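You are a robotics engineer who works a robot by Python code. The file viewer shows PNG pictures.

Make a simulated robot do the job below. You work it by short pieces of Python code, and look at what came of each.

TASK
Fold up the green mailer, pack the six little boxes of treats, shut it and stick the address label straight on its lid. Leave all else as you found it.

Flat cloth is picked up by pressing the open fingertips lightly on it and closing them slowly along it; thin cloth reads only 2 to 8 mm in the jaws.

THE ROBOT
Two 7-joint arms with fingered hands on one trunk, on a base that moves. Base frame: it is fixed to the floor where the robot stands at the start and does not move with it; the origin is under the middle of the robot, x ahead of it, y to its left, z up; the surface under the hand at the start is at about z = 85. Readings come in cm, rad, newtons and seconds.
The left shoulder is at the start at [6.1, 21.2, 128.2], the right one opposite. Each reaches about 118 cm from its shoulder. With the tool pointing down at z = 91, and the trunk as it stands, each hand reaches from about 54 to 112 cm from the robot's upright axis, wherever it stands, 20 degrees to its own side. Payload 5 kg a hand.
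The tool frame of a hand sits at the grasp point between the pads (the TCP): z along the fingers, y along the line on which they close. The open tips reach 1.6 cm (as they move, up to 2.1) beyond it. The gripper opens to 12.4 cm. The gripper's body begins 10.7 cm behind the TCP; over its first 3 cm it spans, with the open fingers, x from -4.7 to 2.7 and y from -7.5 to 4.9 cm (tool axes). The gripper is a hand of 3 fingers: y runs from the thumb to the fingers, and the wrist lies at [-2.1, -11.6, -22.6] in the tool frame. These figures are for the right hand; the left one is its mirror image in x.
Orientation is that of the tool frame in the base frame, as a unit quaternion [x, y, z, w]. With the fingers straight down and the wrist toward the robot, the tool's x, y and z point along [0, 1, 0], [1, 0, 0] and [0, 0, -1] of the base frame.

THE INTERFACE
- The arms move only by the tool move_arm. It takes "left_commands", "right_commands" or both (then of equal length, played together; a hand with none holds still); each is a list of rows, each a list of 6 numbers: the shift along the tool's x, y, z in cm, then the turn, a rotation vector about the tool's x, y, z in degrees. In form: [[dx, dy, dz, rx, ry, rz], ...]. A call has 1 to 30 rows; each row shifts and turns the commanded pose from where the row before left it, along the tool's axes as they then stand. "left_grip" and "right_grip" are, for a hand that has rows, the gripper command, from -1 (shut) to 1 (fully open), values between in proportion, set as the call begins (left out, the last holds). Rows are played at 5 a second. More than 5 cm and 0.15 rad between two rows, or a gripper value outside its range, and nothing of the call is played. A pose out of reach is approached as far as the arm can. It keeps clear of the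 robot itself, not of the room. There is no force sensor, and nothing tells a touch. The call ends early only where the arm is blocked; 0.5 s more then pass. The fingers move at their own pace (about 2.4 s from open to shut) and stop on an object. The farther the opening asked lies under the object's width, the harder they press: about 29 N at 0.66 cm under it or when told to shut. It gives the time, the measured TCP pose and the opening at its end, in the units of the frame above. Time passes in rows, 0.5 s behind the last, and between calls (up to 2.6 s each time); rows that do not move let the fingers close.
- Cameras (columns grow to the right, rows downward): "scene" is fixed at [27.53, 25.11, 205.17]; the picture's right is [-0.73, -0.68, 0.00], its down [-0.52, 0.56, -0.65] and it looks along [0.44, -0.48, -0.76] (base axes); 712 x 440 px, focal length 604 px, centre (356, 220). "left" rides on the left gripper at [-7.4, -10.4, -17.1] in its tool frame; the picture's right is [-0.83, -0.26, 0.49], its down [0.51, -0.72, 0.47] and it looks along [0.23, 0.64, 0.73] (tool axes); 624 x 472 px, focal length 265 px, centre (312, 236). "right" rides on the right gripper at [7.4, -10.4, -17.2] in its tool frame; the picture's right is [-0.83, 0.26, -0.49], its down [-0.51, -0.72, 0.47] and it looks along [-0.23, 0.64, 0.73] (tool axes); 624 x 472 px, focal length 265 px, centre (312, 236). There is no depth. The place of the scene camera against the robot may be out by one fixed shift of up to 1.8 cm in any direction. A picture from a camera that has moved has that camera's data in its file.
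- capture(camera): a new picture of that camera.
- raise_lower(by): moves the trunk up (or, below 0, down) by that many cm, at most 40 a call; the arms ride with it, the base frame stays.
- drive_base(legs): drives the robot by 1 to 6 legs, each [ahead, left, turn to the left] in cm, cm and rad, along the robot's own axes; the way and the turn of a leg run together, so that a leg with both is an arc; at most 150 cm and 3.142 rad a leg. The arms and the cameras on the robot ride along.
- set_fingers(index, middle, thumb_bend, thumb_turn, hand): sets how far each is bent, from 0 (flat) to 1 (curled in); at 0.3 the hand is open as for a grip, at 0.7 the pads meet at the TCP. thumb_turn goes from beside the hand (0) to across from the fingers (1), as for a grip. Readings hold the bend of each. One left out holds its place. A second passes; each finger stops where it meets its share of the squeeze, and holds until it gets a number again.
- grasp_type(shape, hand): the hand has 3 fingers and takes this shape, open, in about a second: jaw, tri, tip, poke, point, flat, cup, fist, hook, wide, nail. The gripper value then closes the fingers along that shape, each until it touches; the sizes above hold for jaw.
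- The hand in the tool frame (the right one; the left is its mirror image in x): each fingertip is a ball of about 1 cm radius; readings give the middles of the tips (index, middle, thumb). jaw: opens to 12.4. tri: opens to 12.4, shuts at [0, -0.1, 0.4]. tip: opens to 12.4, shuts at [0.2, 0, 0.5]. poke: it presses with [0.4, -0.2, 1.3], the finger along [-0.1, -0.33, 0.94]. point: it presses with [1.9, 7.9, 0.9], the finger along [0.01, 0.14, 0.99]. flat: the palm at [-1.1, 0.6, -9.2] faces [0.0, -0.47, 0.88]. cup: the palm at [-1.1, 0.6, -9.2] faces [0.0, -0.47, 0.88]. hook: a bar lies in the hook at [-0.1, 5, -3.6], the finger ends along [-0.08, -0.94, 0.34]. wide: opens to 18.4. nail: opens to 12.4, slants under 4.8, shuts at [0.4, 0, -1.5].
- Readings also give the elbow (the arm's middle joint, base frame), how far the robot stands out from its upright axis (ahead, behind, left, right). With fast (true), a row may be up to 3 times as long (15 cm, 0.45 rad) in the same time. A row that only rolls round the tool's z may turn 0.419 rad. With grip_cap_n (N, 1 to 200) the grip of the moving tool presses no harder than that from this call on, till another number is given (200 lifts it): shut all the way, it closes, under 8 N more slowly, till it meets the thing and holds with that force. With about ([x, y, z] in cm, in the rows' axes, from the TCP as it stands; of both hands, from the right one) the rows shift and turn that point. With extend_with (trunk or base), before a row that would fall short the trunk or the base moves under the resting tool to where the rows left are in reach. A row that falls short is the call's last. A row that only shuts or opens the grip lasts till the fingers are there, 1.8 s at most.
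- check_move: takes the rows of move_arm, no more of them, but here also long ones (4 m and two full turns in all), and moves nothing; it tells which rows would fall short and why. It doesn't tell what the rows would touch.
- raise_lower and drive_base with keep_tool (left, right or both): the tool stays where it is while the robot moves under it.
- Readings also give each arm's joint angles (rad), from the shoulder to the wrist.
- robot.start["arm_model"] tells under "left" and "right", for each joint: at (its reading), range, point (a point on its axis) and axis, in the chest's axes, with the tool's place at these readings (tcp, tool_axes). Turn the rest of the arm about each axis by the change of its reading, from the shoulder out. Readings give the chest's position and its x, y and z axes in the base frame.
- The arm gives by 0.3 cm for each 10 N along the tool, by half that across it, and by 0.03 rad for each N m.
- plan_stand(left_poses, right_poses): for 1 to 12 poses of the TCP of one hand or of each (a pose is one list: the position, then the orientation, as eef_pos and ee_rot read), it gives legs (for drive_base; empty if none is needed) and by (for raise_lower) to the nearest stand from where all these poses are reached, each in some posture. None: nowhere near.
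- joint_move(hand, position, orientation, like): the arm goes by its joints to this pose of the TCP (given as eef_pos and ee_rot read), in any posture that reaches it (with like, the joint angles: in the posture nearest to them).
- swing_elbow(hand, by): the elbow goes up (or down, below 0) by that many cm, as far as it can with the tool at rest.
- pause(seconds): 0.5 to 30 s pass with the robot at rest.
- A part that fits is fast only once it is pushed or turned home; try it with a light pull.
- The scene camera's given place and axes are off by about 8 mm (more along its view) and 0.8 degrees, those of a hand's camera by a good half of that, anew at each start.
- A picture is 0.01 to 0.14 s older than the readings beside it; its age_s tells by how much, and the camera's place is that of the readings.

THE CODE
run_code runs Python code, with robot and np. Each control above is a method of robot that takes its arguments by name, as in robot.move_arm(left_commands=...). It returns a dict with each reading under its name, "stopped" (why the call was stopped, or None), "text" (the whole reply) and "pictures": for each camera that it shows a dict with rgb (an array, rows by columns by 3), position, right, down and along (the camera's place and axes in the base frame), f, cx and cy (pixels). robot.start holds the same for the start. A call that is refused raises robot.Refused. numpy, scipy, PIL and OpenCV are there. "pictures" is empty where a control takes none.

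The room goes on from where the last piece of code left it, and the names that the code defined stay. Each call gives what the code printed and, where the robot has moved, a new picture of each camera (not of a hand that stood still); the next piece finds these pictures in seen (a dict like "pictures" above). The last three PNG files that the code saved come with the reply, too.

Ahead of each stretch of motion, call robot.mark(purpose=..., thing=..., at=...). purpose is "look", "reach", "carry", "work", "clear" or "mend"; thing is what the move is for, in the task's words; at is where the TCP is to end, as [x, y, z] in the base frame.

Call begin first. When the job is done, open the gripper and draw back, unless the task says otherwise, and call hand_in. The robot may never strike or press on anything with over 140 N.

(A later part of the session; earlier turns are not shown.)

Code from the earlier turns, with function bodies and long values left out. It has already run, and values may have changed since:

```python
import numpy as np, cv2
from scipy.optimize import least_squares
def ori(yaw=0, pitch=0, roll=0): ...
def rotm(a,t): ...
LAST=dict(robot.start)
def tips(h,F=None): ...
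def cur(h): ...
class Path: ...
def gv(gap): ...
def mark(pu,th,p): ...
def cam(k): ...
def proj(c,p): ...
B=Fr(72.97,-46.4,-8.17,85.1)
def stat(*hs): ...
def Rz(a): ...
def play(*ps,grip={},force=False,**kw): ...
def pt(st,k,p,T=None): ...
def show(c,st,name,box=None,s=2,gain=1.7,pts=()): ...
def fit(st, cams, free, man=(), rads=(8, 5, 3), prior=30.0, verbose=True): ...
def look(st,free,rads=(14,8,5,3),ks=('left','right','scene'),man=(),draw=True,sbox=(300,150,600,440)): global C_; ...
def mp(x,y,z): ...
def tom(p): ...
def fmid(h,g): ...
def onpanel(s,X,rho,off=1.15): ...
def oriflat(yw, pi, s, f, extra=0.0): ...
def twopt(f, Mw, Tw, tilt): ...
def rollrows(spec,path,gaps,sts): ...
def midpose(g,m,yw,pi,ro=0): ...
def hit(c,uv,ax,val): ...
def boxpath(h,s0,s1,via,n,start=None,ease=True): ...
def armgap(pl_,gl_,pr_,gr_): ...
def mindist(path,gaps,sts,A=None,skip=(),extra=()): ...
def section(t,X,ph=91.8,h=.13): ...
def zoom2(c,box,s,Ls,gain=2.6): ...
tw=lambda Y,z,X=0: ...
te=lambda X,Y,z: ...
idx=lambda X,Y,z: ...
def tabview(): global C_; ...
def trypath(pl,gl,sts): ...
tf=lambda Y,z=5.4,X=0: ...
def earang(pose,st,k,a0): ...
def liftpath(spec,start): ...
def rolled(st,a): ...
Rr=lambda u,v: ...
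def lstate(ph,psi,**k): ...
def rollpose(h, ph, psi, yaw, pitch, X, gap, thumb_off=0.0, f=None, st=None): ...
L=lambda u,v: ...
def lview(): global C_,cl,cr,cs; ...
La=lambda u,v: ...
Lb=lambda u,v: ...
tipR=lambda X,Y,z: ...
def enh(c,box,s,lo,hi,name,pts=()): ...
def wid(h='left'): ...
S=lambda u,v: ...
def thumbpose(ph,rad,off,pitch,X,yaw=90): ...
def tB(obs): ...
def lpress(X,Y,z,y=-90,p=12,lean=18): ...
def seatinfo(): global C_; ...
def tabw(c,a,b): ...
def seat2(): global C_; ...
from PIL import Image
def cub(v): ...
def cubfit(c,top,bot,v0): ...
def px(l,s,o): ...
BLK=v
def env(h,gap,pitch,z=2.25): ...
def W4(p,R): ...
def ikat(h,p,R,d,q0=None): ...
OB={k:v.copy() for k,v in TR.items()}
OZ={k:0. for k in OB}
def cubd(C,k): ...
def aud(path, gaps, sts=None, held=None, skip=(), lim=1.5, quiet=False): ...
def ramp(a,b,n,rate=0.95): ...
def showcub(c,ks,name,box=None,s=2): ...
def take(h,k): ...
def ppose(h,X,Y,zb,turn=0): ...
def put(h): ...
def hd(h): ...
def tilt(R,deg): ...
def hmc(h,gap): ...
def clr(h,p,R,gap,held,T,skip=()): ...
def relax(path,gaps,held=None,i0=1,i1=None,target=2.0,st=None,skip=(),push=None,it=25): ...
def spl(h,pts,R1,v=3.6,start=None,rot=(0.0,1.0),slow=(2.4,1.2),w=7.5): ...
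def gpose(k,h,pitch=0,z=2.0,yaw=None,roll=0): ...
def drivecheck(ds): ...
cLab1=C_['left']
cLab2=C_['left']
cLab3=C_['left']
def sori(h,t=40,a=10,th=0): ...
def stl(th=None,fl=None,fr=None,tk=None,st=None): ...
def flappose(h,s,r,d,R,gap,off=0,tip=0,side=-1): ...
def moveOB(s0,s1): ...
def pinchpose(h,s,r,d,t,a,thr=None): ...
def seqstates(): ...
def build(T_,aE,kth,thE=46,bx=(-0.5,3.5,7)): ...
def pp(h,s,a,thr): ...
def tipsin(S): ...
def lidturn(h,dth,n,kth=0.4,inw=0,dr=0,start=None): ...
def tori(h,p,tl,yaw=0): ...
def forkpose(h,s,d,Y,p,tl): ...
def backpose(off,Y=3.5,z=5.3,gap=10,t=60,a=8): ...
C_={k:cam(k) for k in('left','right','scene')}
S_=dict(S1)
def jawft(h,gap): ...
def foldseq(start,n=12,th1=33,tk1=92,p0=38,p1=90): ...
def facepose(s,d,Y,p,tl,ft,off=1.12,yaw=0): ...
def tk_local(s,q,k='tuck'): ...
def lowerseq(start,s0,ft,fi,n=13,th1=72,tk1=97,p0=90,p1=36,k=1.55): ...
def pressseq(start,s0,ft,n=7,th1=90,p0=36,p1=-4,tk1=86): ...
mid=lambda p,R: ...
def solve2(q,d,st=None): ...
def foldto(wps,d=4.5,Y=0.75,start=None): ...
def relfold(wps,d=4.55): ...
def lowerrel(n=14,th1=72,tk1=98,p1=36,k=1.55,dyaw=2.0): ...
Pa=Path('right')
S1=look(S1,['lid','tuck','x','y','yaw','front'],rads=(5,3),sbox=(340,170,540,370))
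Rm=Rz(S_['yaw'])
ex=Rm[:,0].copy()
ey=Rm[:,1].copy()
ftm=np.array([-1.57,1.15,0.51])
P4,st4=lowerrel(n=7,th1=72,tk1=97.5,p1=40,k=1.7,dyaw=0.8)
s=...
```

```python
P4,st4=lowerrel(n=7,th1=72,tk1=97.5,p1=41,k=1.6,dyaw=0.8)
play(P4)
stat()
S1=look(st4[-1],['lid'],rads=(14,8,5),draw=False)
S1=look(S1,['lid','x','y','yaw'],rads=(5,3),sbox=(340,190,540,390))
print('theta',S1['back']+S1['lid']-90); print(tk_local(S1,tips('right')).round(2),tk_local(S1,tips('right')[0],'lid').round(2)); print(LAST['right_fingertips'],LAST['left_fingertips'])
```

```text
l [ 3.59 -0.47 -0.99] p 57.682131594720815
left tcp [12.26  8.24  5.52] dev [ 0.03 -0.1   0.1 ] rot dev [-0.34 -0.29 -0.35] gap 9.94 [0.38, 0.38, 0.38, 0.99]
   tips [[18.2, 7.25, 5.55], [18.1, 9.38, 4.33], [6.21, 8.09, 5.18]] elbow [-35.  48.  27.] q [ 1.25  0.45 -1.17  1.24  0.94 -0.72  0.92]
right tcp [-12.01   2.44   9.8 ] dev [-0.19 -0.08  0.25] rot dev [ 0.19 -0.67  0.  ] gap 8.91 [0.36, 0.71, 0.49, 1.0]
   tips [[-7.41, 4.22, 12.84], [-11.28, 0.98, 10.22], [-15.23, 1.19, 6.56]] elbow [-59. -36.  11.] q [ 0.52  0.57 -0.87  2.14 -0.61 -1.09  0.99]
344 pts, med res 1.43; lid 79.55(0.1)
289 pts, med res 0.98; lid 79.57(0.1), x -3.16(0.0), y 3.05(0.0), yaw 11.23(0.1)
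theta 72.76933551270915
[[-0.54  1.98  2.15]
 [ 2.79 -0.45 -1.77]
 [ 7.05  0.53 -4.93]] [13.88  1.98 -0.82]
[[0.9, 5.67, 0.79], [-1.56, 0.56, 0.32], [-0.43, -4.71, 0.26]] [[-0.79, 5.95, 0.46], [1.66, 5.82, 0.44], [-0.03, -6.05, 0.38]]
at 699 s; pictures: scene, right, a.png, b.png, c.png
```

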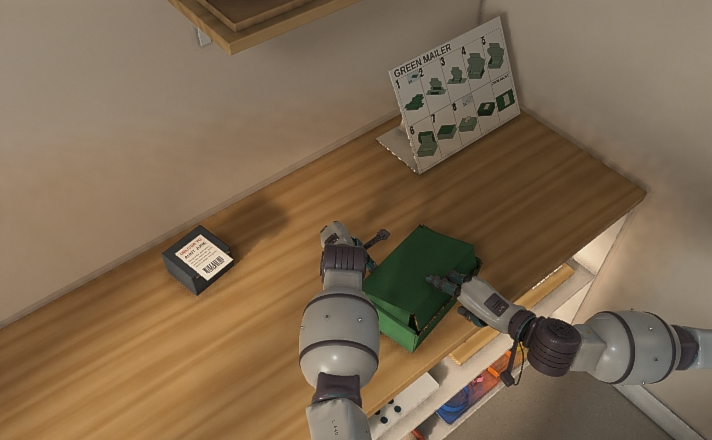

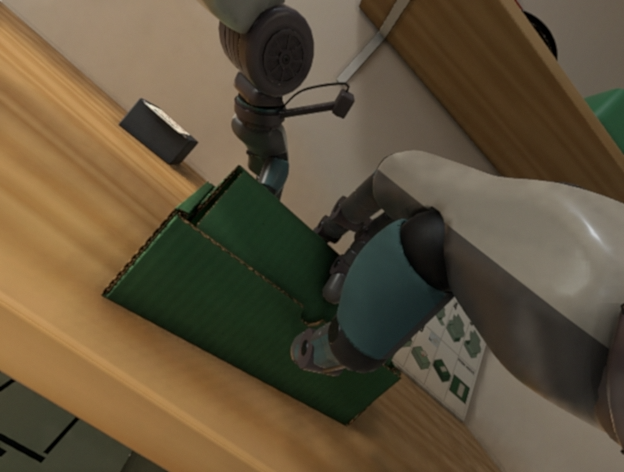

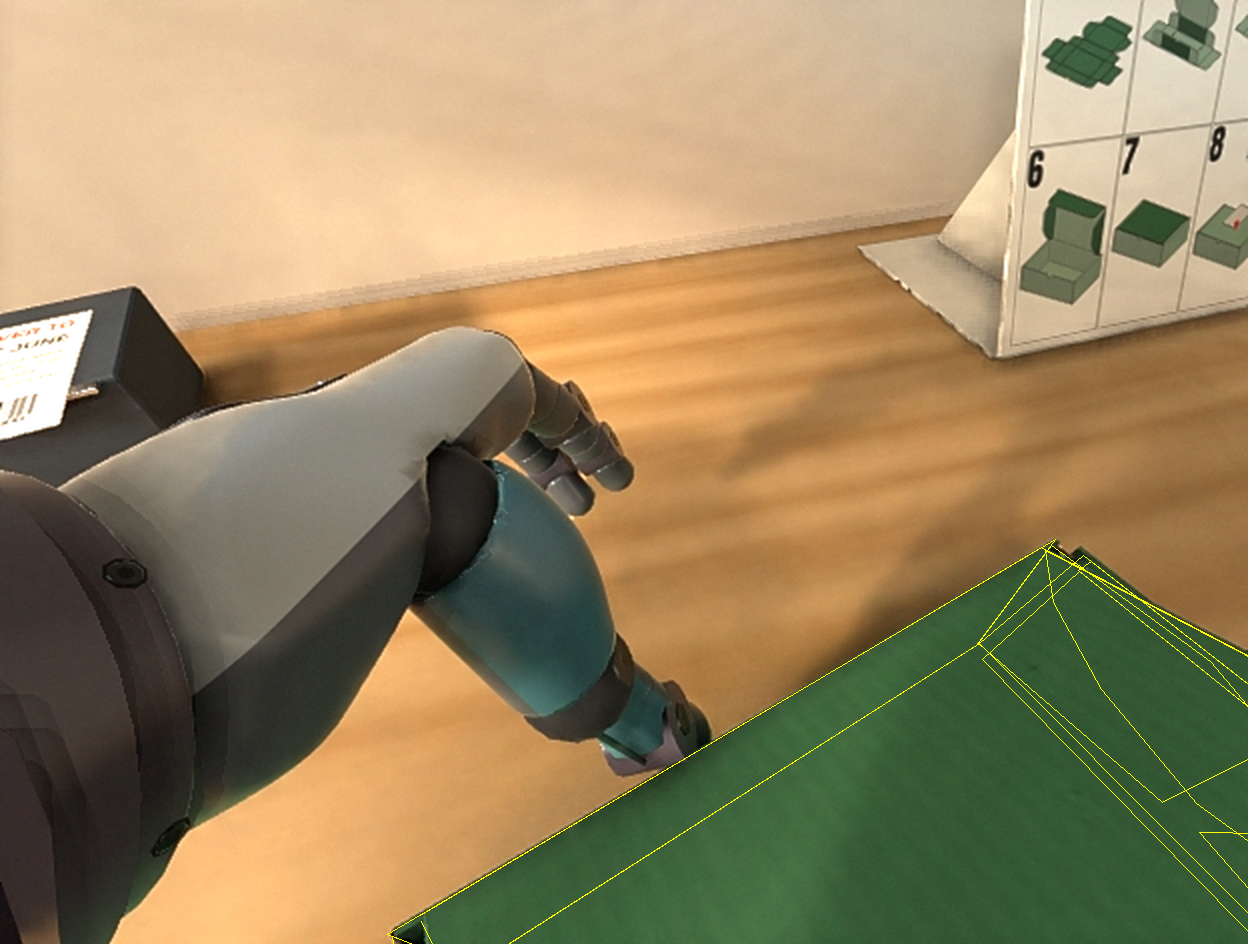

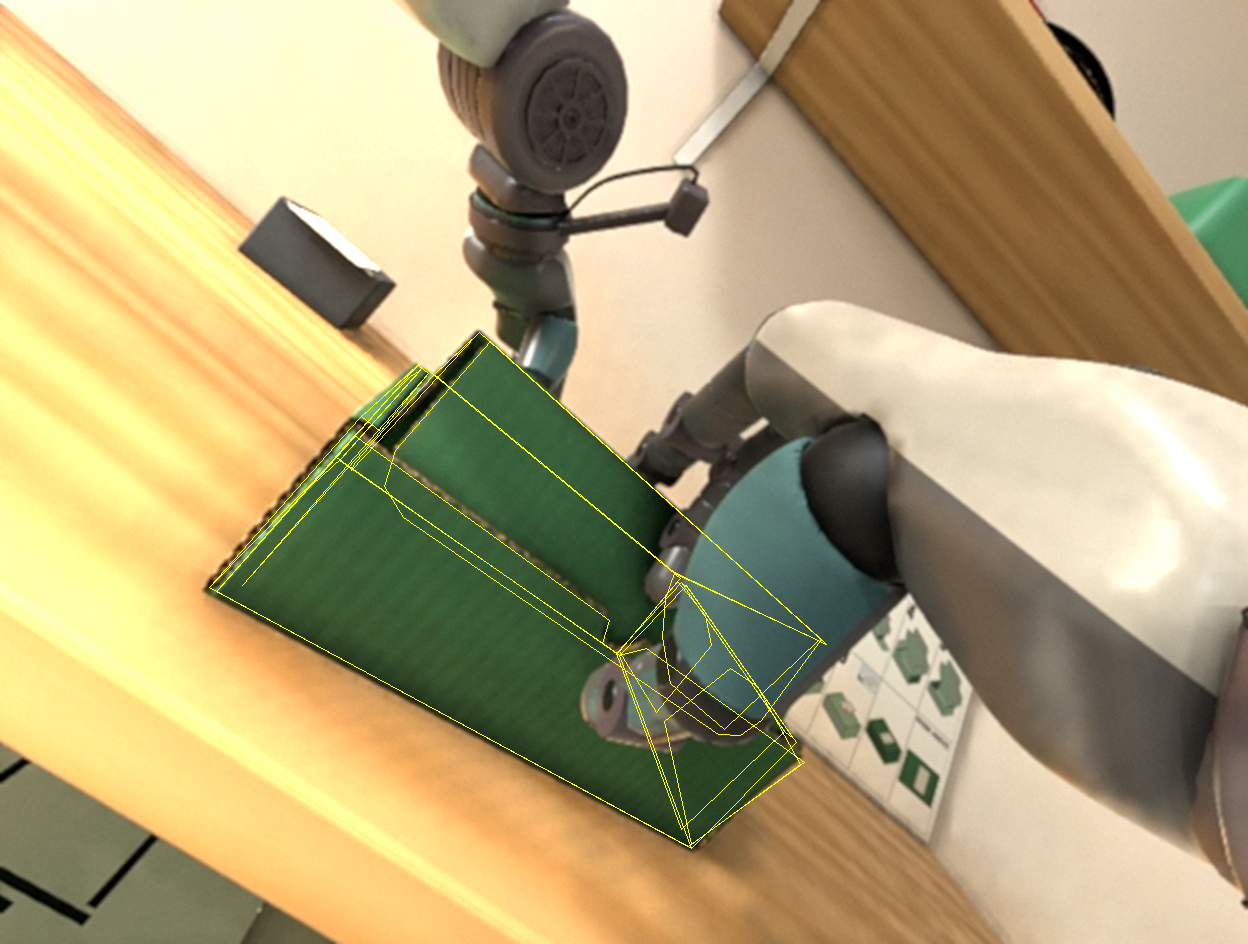

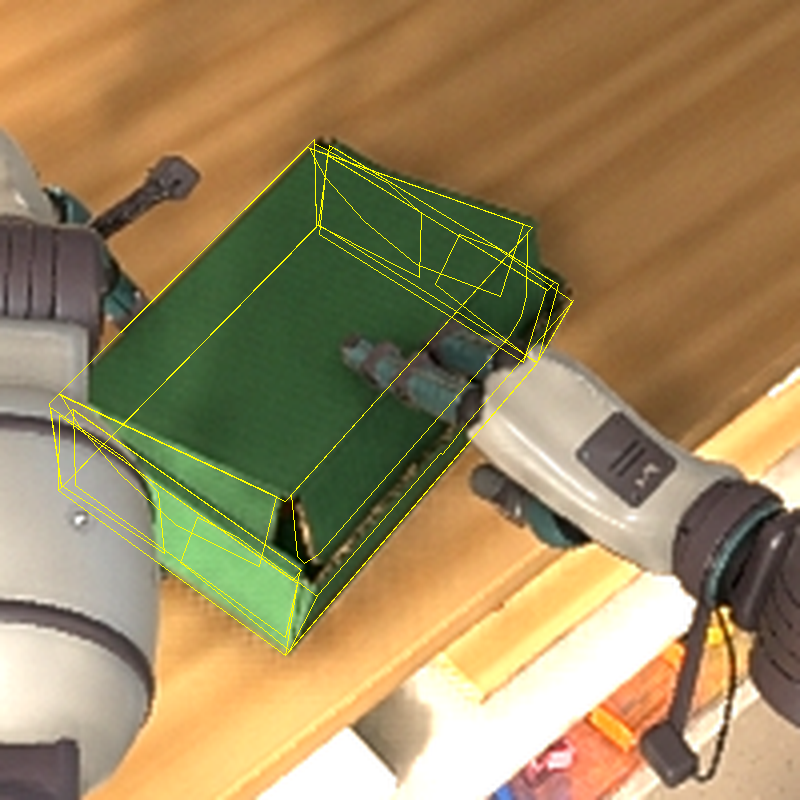

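```python
for k in('x','y','yaw','lid'): S_[k]=S1[k]
S_['tuck']=90
fti=np.array([0.9,5.7,0.8])
def pressrel(n=7,th1=91,p1=6):
    P=Path('right'); p0,R0=P.P[0]; s0=dict(S_); sts=[s0]; th0=s0['back']+s0['lid']-90; l=tk_local(s0,p0+R0@fti,'lid'); pp0=np.degrees(np.arctan2(R0[2,1],R0[:,1]@ex)); print(l,pp0)
    for i in range(1,n+1):
        u=i/n; th=th0+(th1-th0)*u**1.35; s=stl(th,tk=min(90,176-th),st=s0); p=pp0+(p1-pp0)*(1-(1-u)**1.3); R=rotm(-ey,np.radians(p-pp0))@R0
        r=l[0]-np.radians((th-p)-(th0-pp0)); n_=l[2]+(-0.9-l[2])*u
        P.P.append((pt(s,'lid',(16.05+r,l[1],n_))-R@fti,R)); sts.append(s)
    return P,sts
P5,st5=pressrel()
aud(P5,[(9.7,.3,7.3)],st5,lim=1.2)
print([tom(p+R@ftm).round(1).tolist() for p,R in P5.P],[tom(p+R@fti).round(1).tolist() for p,R in P5.P])
```

```text
[13.54  2.02 -0.61] 41.011363478961144
  0    tuck/middleT -0.5 lid/indexT -0.2
  1    lid/indexT -0.2 tuck/middleT -0.2
  2    lid/indexT -0.1 tuck/middle3 0.0
  3    lid/indexT -0.0 tuck/middle3 0.0
  4    lid/indexT 0.0 tuck/middle3 0.1
  5    lid/indexT 0.1 tuck/middleT 0.3
  6    lid/indexT 0.1 tuck/middleT 0.4 front/middleT 1.1
  7    lid/indexT 0.2 tuck/middleT 0.7 front/middleT 0.7
right n 7 margin 0.34 min|q6| 1.09 q [ 0.8  0.5 -0.8  2.1  0.1 -1.6  0.6] el [-49. -32.  14.] step 0.4 6.4
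[[-7.6, -0.4, 10.2], [-7.8, -0.4, 10.4], [-8.0, -0.4, 10.4], [-8.1, -0.4, 10.3], [-8.2, -0.4, 10.1], [-8.2, -0.4, 9.8], [-8.1, -0.4, 9.5], [-8.1, -0.4, 9.0]] [[-3.7, 2.0, 12.5], [-3.6, 2.0, 12.2], [-3.6, 2.0, 11.8], [-3.6, 2.0, 11.3], [-3.6, 2.0, 10.7], [-3.6, 2.0, 10.0], [-3.6, 2.0, 9.3], [-3.5, 2.0, 8.6]]
at 699 s; pictures: none, as the robot has not moved
```

```python
P5,st5=pressrel(n=7,th1=91.5,p1=1)
aud(P5,[(9.7,.3,7.3)],st5,lim=0.3)
mark('work','mailer lid',P5.P[-1][0])
play(P5)
stat()
S1=look(st5[-1],['lid'],rads=(10,5),draw=False)
S1=look(S1,['lid','x','y','yaw','back','front'],rads=(5,3),sbox=(340,190,540,390))
print('theta',S1['back']+S1['lid']-90); print(tk_local(S1,tips('right')[0],'lid').round(2)); print(LAST['right_fingertips'],LAST['left_fingertips'])
```

```text
[13.54  2.02 -0.61] 41.011363478961144
  0    tuck/middleT -0.5 lid/indexT -0.2
  1    lid/indexT -0.2 tuck/middleT -0.1
  2    lid/indexT -0.1 tuck/middle3 0.0
  3    lid/indexT -0.0 tuck/middle3 0.0
  4    lid/indexT 0.0 tuck/middle3 0.2
  5    lid/indexT 0.1
  6    lid/indexT 0.1
  7    lid/indexT 0.2
right n 7 margin 0.34 min|q6| 1.09 q [ 0.8  0.5 -0.8  2.   0.2 -1.7  0.6] el [-47. -31.  14.] step 0.4 7.3
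left tcp [12.26  8.21  5.45] dev [ 0.02 -0.13  0.03] rot dev [-0.23 -0.38 -0.4 ] gap 10.05 [0.38, 0.38, 0.38, 0.98]
   tips [[18.2, 7.22, 5.49], [18.1, 9.35, 4.27], [6.09, 8.04, 5.2]] elbow [-35.  48.  27.] q [ 1.25  0.45 -1.16  1.25  0.94 -0.73  0.93]
right tcp [-12.26   2.32   9.41] dev [ 0.09 -0.09  0.02] rot dev [ 0.27 -0.46  0.23] gap 8.68 [0.37, 0.7, 0.49, 1.0]
   tips [[-7.11, 4.4, 8.46], [-10.87, 0.99, 9.37], [-16.74, 0.8, 9.12]] elbow [-47. -32.  14.] q [ 0.82  0.47 -0.8   2.05  0.2  -1.65  0.58]
277 pts, med res 1.63; lid 87.35(0.9)
252 pts, med res 0.49; lid 84.07(0.7), x -3.16(0.0), y 2.94(0.0), yaw 11.71(0.1), back 84.77(0.2), front 83.24(0.3)
theta 78.8427748201268
[12.31  2.24  1.93]
[[1.09, 5.46, 0.88], [-1.56, 1.06, 0.42], [-0.43, -4.71, 0.26]] [[-0.79, 5.95, 0.46], [1.66, 5.82, 0.44], [-0.11, -6.17, 0.3]]
at 700 s; pictures: scene, right, a.png, b.png, c.png
```

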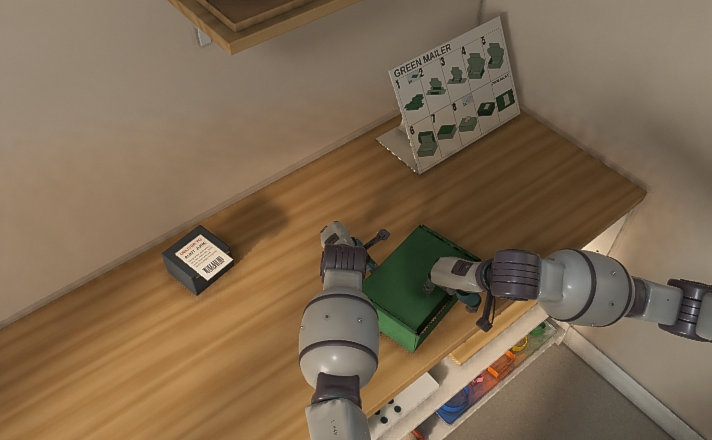

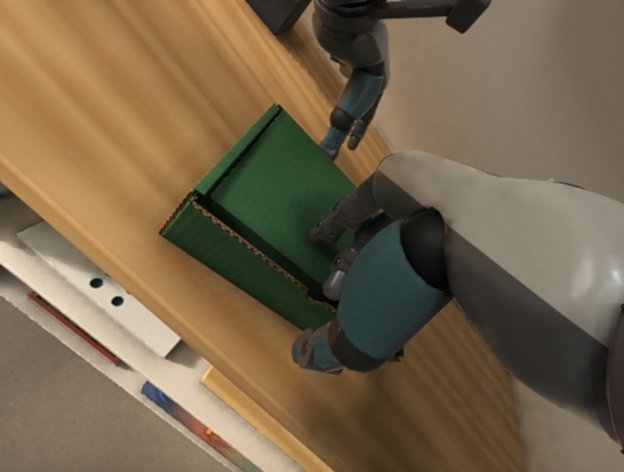

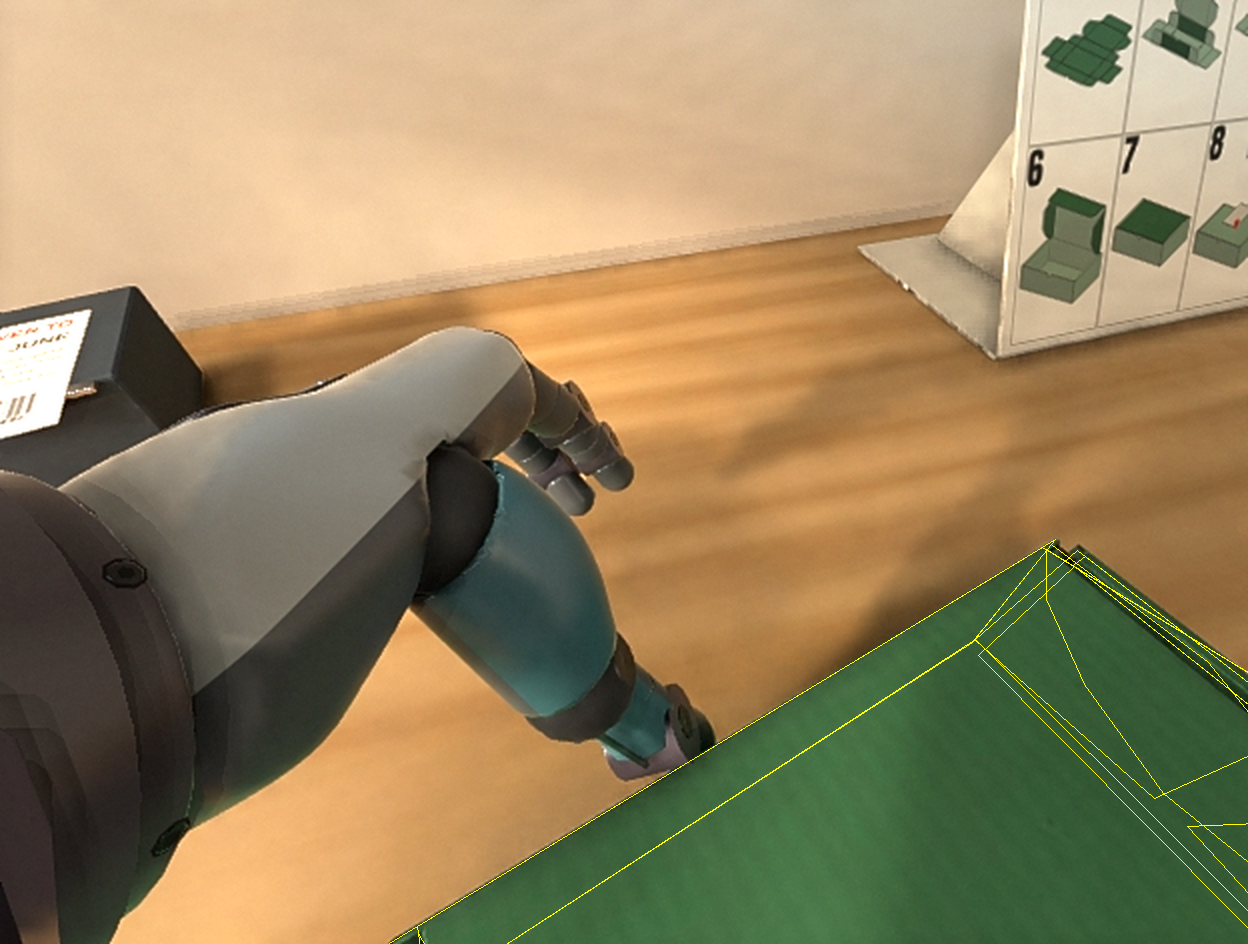

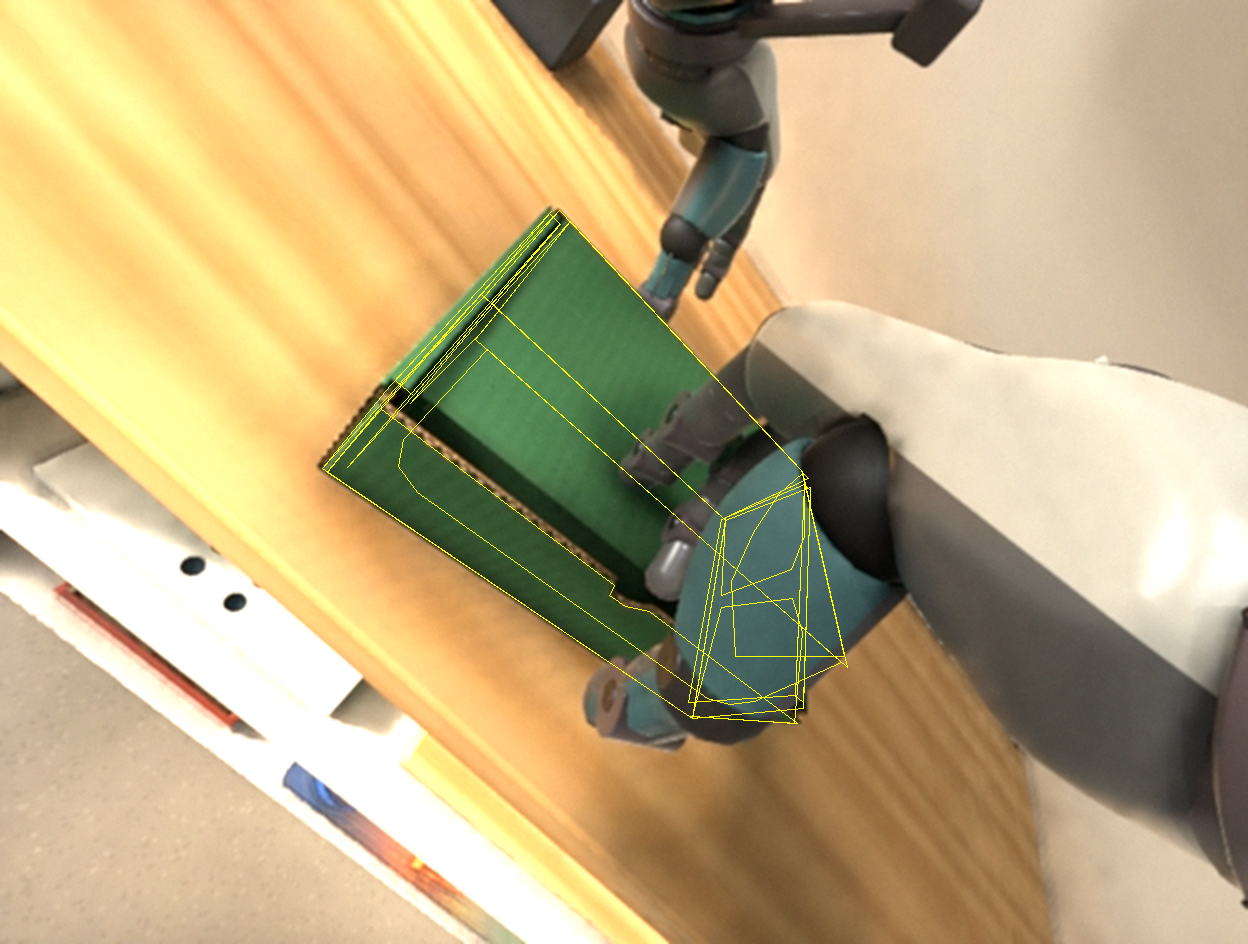

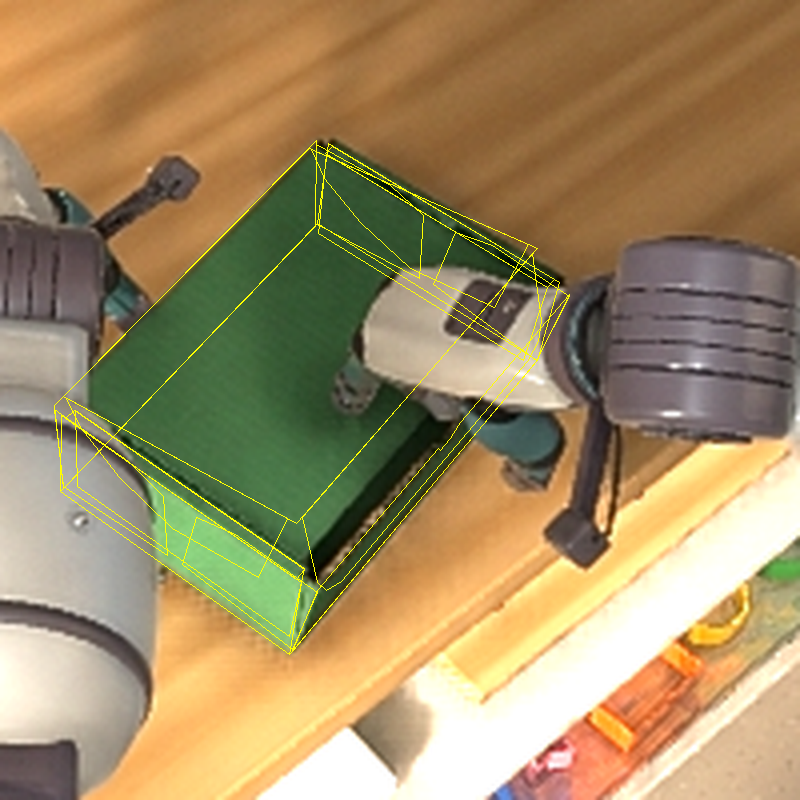

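```python
cR_lab=C_['right']; cL_lab=C_['left']
print(BLK if 'BLK' in globals() else None, OB.get('label'), OB.get('block'), OZ.get('label'),OZ.get('block'))
ims=[]
for c in (cLab1,cLab2,cLab3,cL_lab,C_['scene']):
    u=proj(c,B.w([33,38,7])); print(B.l(c['position']).round(1),u.round(0))
    r=int(np.clip(c['f']*13/np.linalg.norm(B.l(c['position'])-[33,38,7]),30,150)); x0,y0=int(u[0]-r),int(u[1]-r)
    im=Image.fromarray(c['rgb']).crop((x0,y0,x0+2*r,y0+2*r)).resize((600,600),Image.BICUBIC); ims.append(im)
W=Image.new('RGB',(1800,1200))
for i,im in enumerate(ims): W.paste(im,(600*(i%3),600*(i//3)))
W.save('a.png')
```

```text
[35.65 38.43 11.03 10.95 11.61  6.89] [28.6 37.  11.   3.4  8.   0.1] [35.65 38.43 11.03 10.95 11.61  6.89] 6.9 0.0
[10.8 20.4 25.2] [139. 361.]
[26.5 20.4 20.3] [ 75. 611.]
[ 9.4 21.3 25.3] [146. 344.]
[ 1.5 11.2 24.9] [  3. 189.]
[-55.2  64.3 120.2] [203. 257.]
at 700 s; pictures: a.png
```

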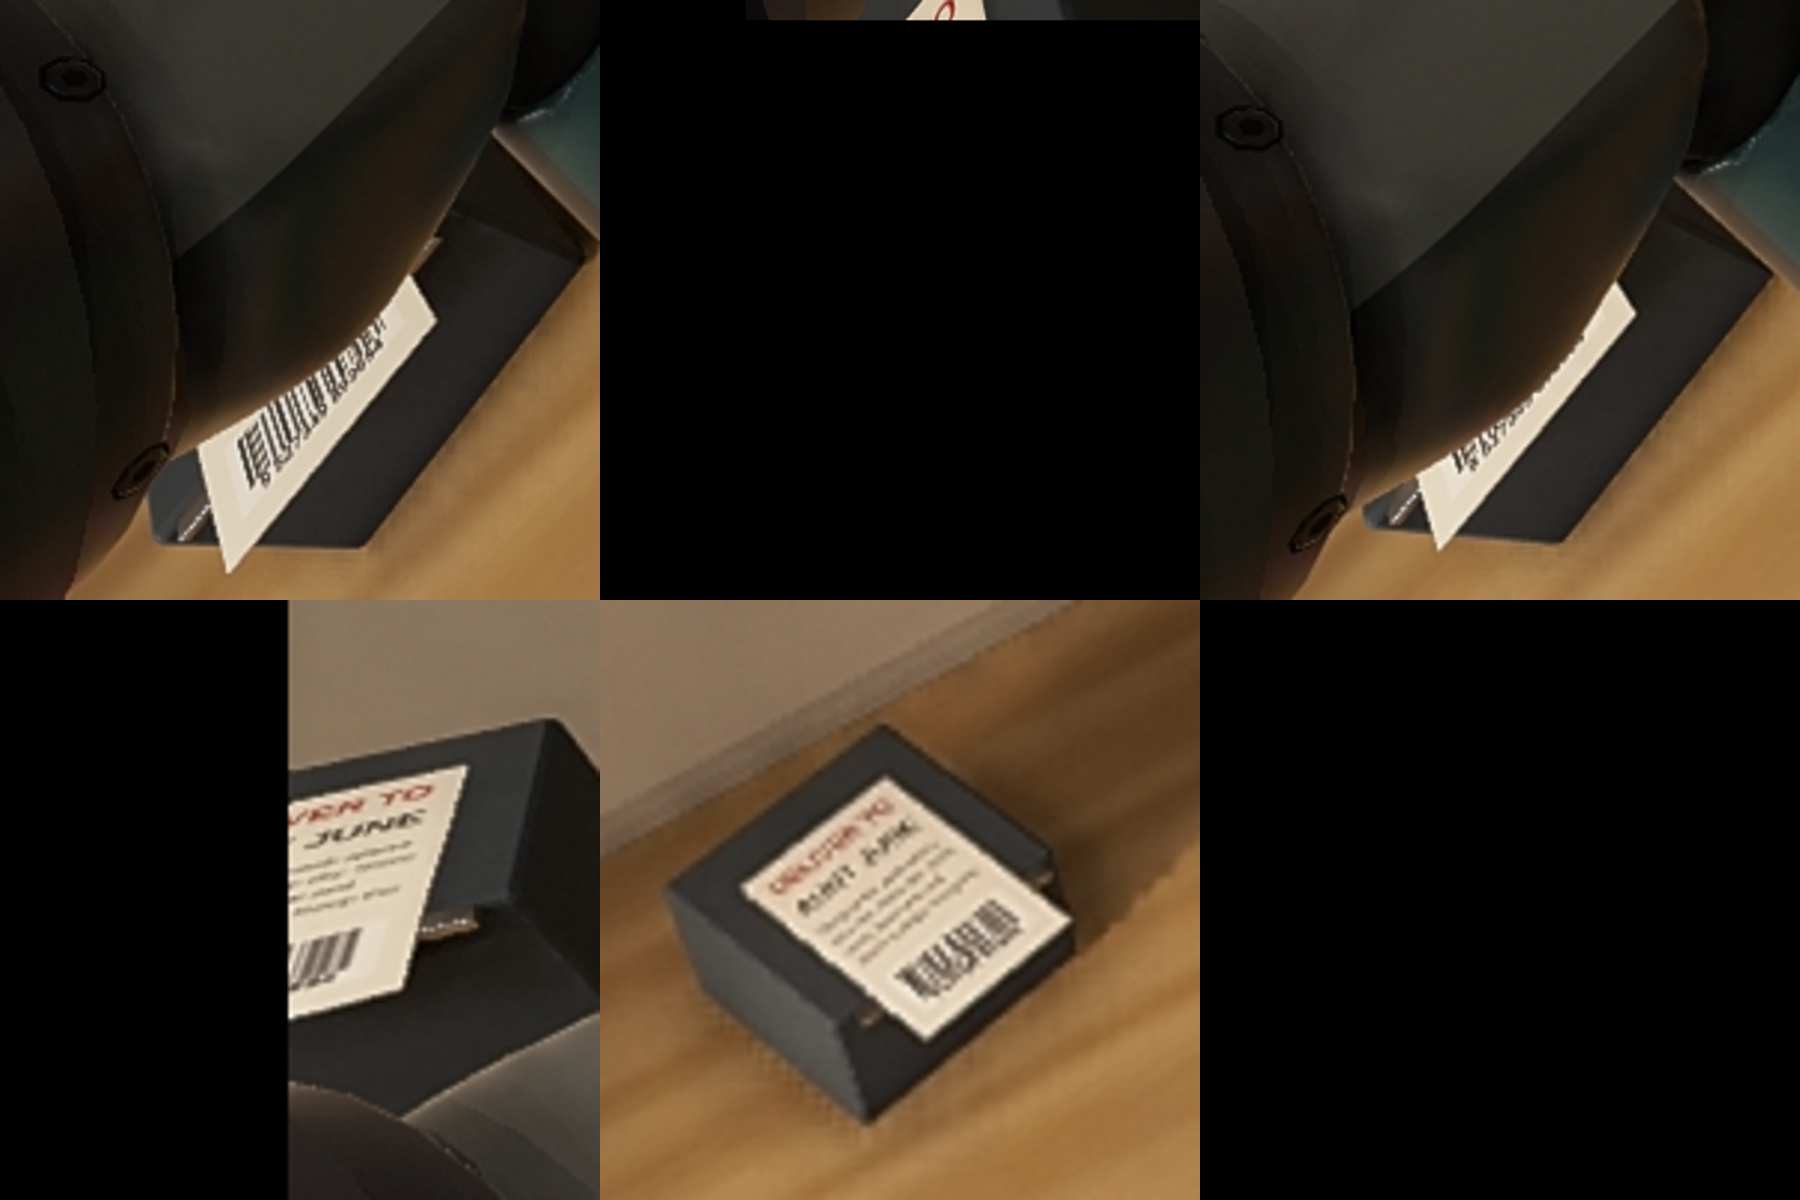

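```python
def crop2px(c,xy):
    u=proj(c,B.w([33,38,7])); r=int(np.clip(c['f']*13/np.linalg.norm(B.l(c['position'])-[33,38,7]),30,150)); return np.array([int(u[0]-r),int(u[1]-r)])+np.array(xy)*2*r/600
cS_lab=C_['scene']
picks=[(cLab1,'NL',(228,573)),(cLab1,'NR',(438,321)),(cLab3,'NL',(239,550)),(cLab3,'NR',(436,313)),(cL_lab,'FR',(468,165)),(cL_lab,'NR',(403,391)),(cS_lab,'FL',(140,286)),(cS_lab,'FR',(288,173)),(cS_lab,'NR',(474,319)),(cS_lab,'NL',(327,441))]
picks=[(c,k,crop2px(c,xy)) for c,k,xy in picks]
SG={'FL':(1,1),'FR':(1,-1),'NL':(-1,1),'NR':(-1,-1)}
def labc(v,k):
    R=Rz(v[3])@rotm([0,1,0],np.radians(v[6] if len(v)>6 else 0)); return np.array(v[:3])+R@[SG[k][0]*v[4]/2,SG[k][1]*v[5]/2,0]
for v0 in ([33,37.8,7,11,11.9,7.9],[33,37.8,7,11,11.9,7.9,0]):
    r=least_squares(lambda v:np.concatenate([proj(c,B.w(labc(v,k)))-u for c,k,u in picks]),v0); print(r.x.round(2),r.fun.round(1))
    if len(v0)==6: LAB=r.x
print({k:labc(LAB,k).round(2) for k in SG})
```

```text
[32.46 37.96  7.46 10.84 11.53  7.6 ] [ 1.   0.7  0.1  0.2 -0.3  0.  -0.3 -0.1  1.1 -0.5 -0.5 -1.5  0.4  0.4
 -0.5  1.2 -0.7  0.6  0.  -0.4]
[32.43 37.97  7.49 10.49 11.33  7.65 -1.07] [ 0.9  0.6  0.4  0.3 -0.4 -0.1 -0.1  0.   0.5 -1.  -0.2 -1.2  0.6  0.3
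 -0.   1.1 -0.9  0.7 -0.4 -0.3]
{'FL': array([37.4 , 42.78,  7.46]), 'FR': array([38.83, 35.31,  7.46]), 'NL': array([26.08, 40.61,  7.46]), 'NR': array([27.51, 33.14,  7.46])}
at 700 s; pictures: none, as the robot has not moved
```

```python
S_.update(x=S1['x'],y=S1['y'],yaw=S1['yaw'],back=84.5,front=83.0,tuck=80,flapL=89,flapR=89); S_['lid']=180-S_['back']
Rm=Rz(S_['yaw']); ex=Rm[:,0].copy(); ey=Rm[:,1].copy()
pk=[(cL_lab,(1,-1,1),(556,117)),(cL_lab,(-1,-1,1),(513,302)),(cS_lab,(1,-1,1),(283,122)),(cS_lab,(1,1,1),(63,289)),(cS_lab,(-1,1,1),(243,421)),(cS_lab,(-1,-1,1),(454,253)),(cS_lab,(-1,1,0),(267,528)),(cLab1,(-1,1,0),(365,549)),(cLab1,(-1,-1,0),(590,260)),(cLab1,(-1,1,1),(152,545))]
def blkc(v,s): return np.array([v[0],v[1],0])+Rz(v[2])@[s[0]*v[3]/2,s[1]*v[4]/2,s[2]*v[5]]
r=least_squares(lambda v:np.concatenate([proj(c,B.w(blkc(v,s)))-crop2px(c,xy) for c,s,xy in pk]),[35.6,38.4,11,11,11.6,7.3]); print(r.x.round(2),r.fun.round(1)); DSP=r.x
RL=Rz(LAB[3]); lx=RL[:,0]; ly=RL[:,1]; NE=LAB[:3]-lx*LAB[4]/2
print('overhang',(np.r_[DSP[:2],0]-np.r_[NE[:2],0])@lx-DSP[3]/2)
OB['block']=np.array([DSP[0],DSP[1],DSP[2],DSP[3]+0.0,DSP[4],7.4]); OZ['block']=0
OB['label']=np.array([*(NE+lx*1.7)[:2],LAB[3],3.4,7.6,0.05]); OZ['label']=7.43
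def labori(p,tl,yaw): return Rz(yaw)@rotm([0,-1,0],np.radians(p))@rotm([1,0,0],-np.radians(tl))@ori(0,0)
for p in(55,60):
  for tl in(-15,0,15,25):
    R=labori(p,tl,LAB[3]); q=NE+lx*1.8-R@[0,0,.4]
    R2=labori(p+5,tl,S_['yaw']); q2=mp(-2.2,0,12.3)
    print(p,tl,ikat('left',q,R,0),ikat('left',q2,R2,0), 'wrist',(q+R@[2.1,-11.6,-22.6]).round(0))
```

```text
[35.31 38.55 10.52 10.73 11.69  7.35] [ 0.4 -0.4  0.2 -2.3  0.3  0.4  0.2 -0.1 -2.   1.3 -0.3  0.1  0.   0.4
  0.4  0.2  0.   1.5  1.2  0.2]
overhang 3.3105333471803986
55 -15 (array([ 1.18,  0.35, -1.11,  0.84, -0.87, -0.86,  1.79]), np.float64(0.0008), np.float64(0.75), array([-35.,  43.,  24.]), 86.9) (array([ 1.04,  0.22, -1.47,  1.65, -0.89, -1.82,  1.43]), np.float64(0.0), np.float64(0.19), array([-39.,  37.,  17.]), 67.7) wrist [ 4. 29. 11.]
55 0 (array([ 1.03,  0.36, -0.74,  0.91, -1.15, -0.5 ,  1.91]), np.float64(0.0), np.float64(0.76), array([-39.,  45.,  19.]), 85.8) (array([ 0.91,  0.32, -1.33,  1.77, -0.97, -1.51,  1.52]), np.float64(0.0), np.float64(0.49), array([-44.,  42.,  14.]), 63.8) wrist [ 3. 34. 11.]
55 15 (array([ 0.93,  0.11,  0.05,  0.86, -0.99,  0.15,  1.19]), np.float64(0.0002), np.float64(0.51), array([-41.,  35.,  15.]), 86.7) (array([ 0.75,  0.39, -1.14,  1.84, -1.05, -1.15,  1.63]), np.float64(0.0009), np.float64(0.68), array([-50.,  45.,  11.]), 61.6) wrist [ 3. 40. 10.]
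55 25 (array([ 0.99,  0.28, -0.3 ,  0.75, -0.29,  0.26,  0.94]), np.float64(0.0), np.float64(0.69), array([-40.,  42.,  18.]), 88.3) (array([ 0.62,  0.39, -0.97,  1.85, -1.12, -0.86,  1.72]), np.float64(0.0), np.float64(0.66), array([-55.,  46.,   8.]), 61.2) wrist [ 4. 44.  9.]
60 -15 (array([ 1.15,  0.32, -1.06,  0.78, -1.05, -0.88,  1.92]), np.float64(0.0001), np.float64(0.72), array([-36.,  42.,  22.]), 87.8) (array([ 1.01,  0.21, -1.46,  1.61, -1.01, -1.8 ,  1.45]), np.float64(0.0), np.float64(0.21), array([-40.,  36.,  16.]), 68.9) wrist [ 4. 29.  9.]
60 0 (array([ 1.01,  0.32, -0.68,  0.86, -1.45, -0.52,  2.13]), np.float64(0.0009), np.float64(0.73), array([-39.,  43.,  18.]), 86.6) (array([ 0.87,  0.31, -1.31,  1.73, -1.1 , -1.48,  1.55]), np.float64(0.0), np.float64(0.53), array([-45.,  41.,  13.]), 65.1) wrist [ 3. 34.  9.]
60 15 (array([ 0.95, -0.  ,  0.33,  0.8 , -1.07,  0.34,  0.99]), np.float64(0.0001), np.float64(0.4), array([-40.,  31.,  16.]), 87.5) (array([ 0.71,  0.37, -1.12,  1.8 , -1.19, -1.11,  1.69]), np.float64(0.0), np.float64(0.71), array([-51.,  44.,  10.]), 62.9) wrist [ 3. 40.  8.]
60 25 (array([ 0.99,  0.22, -0.14,  0.68, -0.41,  0.4 ,  0.88]), np.float64(0.0003), np.float64(0.62), array([-39.,  40.,  18.]), 89.1) (array([ 0.58,  0.37, -0.93,  1.81, -1.29, -0.8 ,  1.8 ]), np.float64(0.0001), np.float64(0.7), array([-56.,  44.,   7.]), 62.5) wrist [ 4. 44.  7.]
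at 700 s; pictures: none, as the robot has not moved
```

```python
TLL=-5
R2=labori(68,TLL,S_['yaw']); q2=mp(-2.4,0,12.8)
plp=Path('left',(q2,R2)).wait(1)
print(ikat('left',q2,R2,0))
res=[]
for yaw in(0,20,40,60):
  for p in(0,15,30):
    for tl in(0,15,30,45):
        R=Rz(S_['yaw']+yaw)@rotm([0,-1,0],np.radians(p))@rotm([1,0,0],np.radians(tl))@ori(0,0)
        f=jawft('right',0)@R.T; i=f[:,2].argmin(); q=mp(5.2,0,9.1)-f[i]
        pr=Path('right',(q,R)).wait(1)
        ik=ikat('right',q,R,0); g=armgap(plp,[0],pr,[0])[-1]
        res.append((yaw,p,tl,int(i),round(float(np.degrees(np.arccos(-R[2,2])))),g,ik[0].tolist(),float(ik[2]),ik[3].tolist()))
for r_ in res:
    if r_[5][0]>2.0 and r_[7]>0.25: print(r_)
```

```text
(array([ 0.9 ,  0.27, -1.36,  1.69, -1.14, -1.58,  1.53]), np.float64(0.0), np.float64(0.43), array([-44.,  40.,  13.]), 66.6)
(20, 30, 30, 2, 41, (2.7, 'indexT', 'thumb1'), [0.87, 0.57, -0.69, 1.47, 1.64, -0.63, -0.42], 0.97, [-47.0, -36.0, 18.0])
(20, 30, 45, 2, 52, (4.0, 'indexT', 'thumb2'), [0.86, 0.45, -0.54, 1.27, 1.9, -0.89, -0.63], 0.85, [-45.0, -32.0, 16.0])
(40, 0, 0, 0, 0, (2.4, 'indexT', 'thumb2'), [1.08, 0.48, -0.78, 1.51, 1.03, -1.22, -0.24], 0.79, [-39.0, -32.0, 22.0])
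(40, 0, 30, 1, 30, (2.2, 'indexT', 'thumb2'), [1.08, 0.38, -0.62, 1.21, 1.41, -1.4, -0.31], 0.61, [-38.0, -28.0, 22.0])
(40, 0, 45, 1, 45, (2.9, 'indexT', 'thumb3'), [1.11, 0.31, -0.54, 0.99, 1.56, -1.51, -0.34], 0.5, [-36.0, -25.0, 22.0])
(40, 15, 15, 2, 21, (3.1, 'indexT', 'thumb2'), [1.02, 0.49, -0.71, 1.39, 1.41, -1.03, -0.44], 0.89, [-41.0, -33.0, 21.0])
(40, 15, 30, 1, 33, (2.4, 'indexT', 'thumb2'), [1.0, 0.45, -0.61, 1.28, 1.62, -1.19, -0.5], 0.81, [-41.0, -31.0, 20.0])
(40, 15, 45, 1, 47, (3.1, 'indexT', 'thumb3'), [1.05, 0.36, -0.55, 1.03, 1.77, -1.38, -0.56], 0.63, [-39.0, -28.0, 20.0])
(40, 30, 15, 2, 33, (3.1, 'indexT', 'thumb2'), [0.96, 0.57, -0.75, 1.42, 1.72, -0.77, -0.72], 0.97, [-44.0, -36.0, 20.0])
(40, 30, 30, 2, 41, (4.4, 'indexT', 'thumb2'), [0.98, 0.45, -0.62, 1.19, 1.88, -1.06, -0.82], 0.85, [-42.0, -31.0, 19.0])
(40, 30, 45, 2, 52, (5.3, 'indexT', 'thumb2'), [1.05, 0.33, -0.55, 0.9, 1.99, -1.33, -0.87], 0.68, [-38.0, -26.0, 20.0])
(60, 0, 0, 0, 0, (4.1, 'indexT', 'thumb2'), [1.17, 0.46, -0.84, 1.35, 1.3, -1.26, -0.67], 0.75, [-37.0, -31.0, 25.0])
(60, 0, 15, 1, 15, (2.7, 'indexT', 'thumb2'), [1.17, 0.4, -0.77, 1.22, 1.43, -1.43, -0.65], 0.57, [-36.0, -29.0, 25.0])
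(60, 0, 30, 1, 30, (3.3, 'indexT', 'thumb3'), [1.23, 0.3, -0.72, 0.94, 1.55, -1.59, -0.67], 0.41, [-33.0, -24.0, 27.0])
(60, 15, 0, 2, 15, (3.2, 'indexT', 'thumb2'), [1.11, 0.52, -0.85, 1.39, 1.52, -1.03, -0.79], 0.93, [-39.0, -34.0, 24.0])
(60, 15, 15, 2, 21, (4.5, 'indexT', 'thumb2'), [1.14, 0.41, -0.75, 1.15, 1.65, -1.27, -0.85], 0.74, [-37.0, -29.0, 24.0])
(60, 15, 30, 1, 33, (3.7, 'indexT', 'thumb3'), [1.17, 0.35, -0.68, 0.96, 1.75, -1.5, -0.85], 0.51, [-35.0, -27.0, 24.0])
(60, 15, 45, 1, 47, (3.9, 'indexT', 'indexT'), [1.29, 0.21, -0.65, 0.53, 1.8, -1.73, -0.92], 0.28, [-31.0, -20.0, 29.0])
(60, 30, 0, 2, 30, (3.5, 'indexT', 'thumb2'), [1.04, 0.58, -0.84, 1.38, 1.85, -0.85, -1.06], 0.98, [-42.0, -36.0, 23.0])
(60, 30, 15, 2, 33, (4.7, 'indexT', 'thumb2'), [1.07, 0.45, -0.72, 1.14, 1.91, -1.17, -1.08], 0.83, [-39.0, -31.0, 22.0])
(60, 30, 30, 2, 41, (5.5, 'indexT', 'thumb3'), [1.17, 0.31, -0.66, 0.81, 1.96, -1.46, -1.09], 0.54, [-35.0, -25.0, 24.0])
at 700 s; pictures: none, as the robot has not moved
```

```python
RR=Rz(S_['yaw']+55)@ori(0,0)
pc,Rc=cur('right')
PR=spl('right',[pc+[0,-0.2,3.0],mp(-3,-5,16),mp(3,-11,17.5)],RR,rot=(0.12,1.0),slow=(1.6,1.6))
aud(PR,[(9.5,.3,7.3)],lim=2)
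RLb=labori(60,TLL,LAB[3]); qg=NE+lx*1.8-RLb@[0,0,.4]
pc,Rc=cur('left')
qpre=qg-lx*6.5+[0,0,1.2]
PL=spl('left',[pc+[1.3,0.8,2.5],[16,18,12],[18,29,11.5],qpre],RLb,rot=(0.08,0.95),slow=(1.6,1.4))
gl=ramp(10,3.8,len(PL.P))
aud(PL,gl,lim=3)
print(np.round([g[0] for g in armgap(PL,gl,PR,[(9.5,.3,7.3)])],1))
print(np.array([p for p,R in PL.P]).round(1))
PG=Path('left',PL.P[-1]); PG.to(qg-lx*2.5,n=2).to(qg,n=2); aud(PG,[3.8],lim=2)
```

```text
0    lid/indexT -0.2 tuck/middleT 0.5 front/middleT 0.9
  1    lid/indexT 1.6
right n 10 margin 0.32 min|q6| 1.39 q [ 1.1  0.6 -0.6  1.5  1.3 -1.4 -0.6] el [-39. -36.  26.] step 2.5 6.8
  0    back/thumb2 0.2 lid/thumb2 0.2
  1    lid/thumb3 1.4 back/thumb3 1.4
  11    spineL/cam 2.2 sideL/cam 2.2 back/cam 2.6 innerL/cam 2.8
  12    sideL/cam 2.0 spineL/cam 2.1 back/cam 2.1 innerL/cam 2.8
left n 13 margin 0.85 min|q6| 0.73 q [ 1.   0.5 -1.   1.2 -1.  -0.9  1.9] el [-42.  51.  21.] step 3.2 7.1
[ 9.8 10.6 10.3  9.1  8.4  8.4  9.   9.9 11.8 14.4 17.  19.2 21.2 22.6]
[[12.2  8.3  5.4]
 [13.1  8.7  7.1]
 [14.2 10.4  9.2]
 [15.  13.  10.8]
 [15.5 15.6 11.7]
 [16.  18.  12. ]
 [16.4 20.3 12. ]
 [16.8 22.7 11.9]
 [17.1 25.  11.8]
 [17.6 27.5 11.6]
 [18.4 30.1 11.3]
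 [19.7 32.7 10.5]
 [21.  34.7  9.5]
 [21.8 35.9  8.9]]
  2    label/indexT 1.4
  3    label/indexT 1.4 block/indexT 1.8
  4    label/indexT 1.4 block/indexT 1.5
left n 4 margin 0.77 min|q6| 0.69 q [ 1.1  0.4 -0.9  0.8 -1.2 -0.7  2.1] el [-38.  44.  21.] step 2.1 0.0
at 700 s; pictures: none, as the robot has not moved
```

```python
PL=spl('left',[pc+[1.3,0.9,2.5],[16,19,12.3],[18.3,31,12.2],qpre],RLb,rot=(0.1,1.0),slow=(1.6,1.4))
gl=ramp(10,3.8,len(PL.P)); aud(PL,gl,lim=2.5)
mark('reach','address label',qg)
play(PL,PR,grip={'left':gv(3.8)})
stat()
C_={k:cam(k) for k in('left','right','scene')}
S1=fit(S_,[C_['right'],C_['scene']],['x','y','yaw','back','front'],rads=(5,3))
show(C_['right'],S1,'b.png',gain=1.6); show(C_['left'],None,'a.png',gain=1.5,pts=[labc(LAB,k) for k in SG]); show(C_['scene'],S1,'c.png',(150,190,520,390),4,gain=1.3,pts=[labc(LAB,k) for k in SG])
```

```text
0    back/thumb2 0.2 lid/thumb2 0.2
  1    lid/thumb3 1.4 back/thumb3 1.4
left n 13 margin 0.85 min|q6| 0.73 q [ 1.   0.5 -1.   1.2 -1.  -0.8  1.9] el [-42.  51.  20.] step 3.3 7.0
left tcp [21.92 35.98  8.78] dev [ 0.08  0.08 -0.08] rot dev [-0.41 -0.17 -0.19] gap 3.88 [0.58, 0.58, 0.57, 1.0]
   tips [[23.89, 35.65, 11.03], [23.38, 37.85, 11.1], [20.74, 35.82, 6.0]] elbow [-42.  50.  20.] q [ 1.    0.5  -1.    1.17 -1.01 -0.83  1.89]
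right tcp [ 1.97 -7.23 17.57] dev [-0.05 -0.01  0.07] rot dev [-0.23  0.03 -0.  ] gap 10.2 [0.31, 0.7, 0.47, 1.0]
   tips [[3.96, -0.59, 17.04], [3.82, -6.88, 17.15], [0.56, -11.7, 17.25]] elbow [-38. -35.  25.] q [ 1.13  0.54 -0.61  1.45  1.27 -1.45 -0.63]
340 pts, med res 0.56; x -3.30(0.0), y 2.67(0.0), yaw 11.62(0.1), back 85.07(0.3), front 86.54(0.9)
at 704 s; pictures: scene, right, left, b.png, a.png, c.png
```

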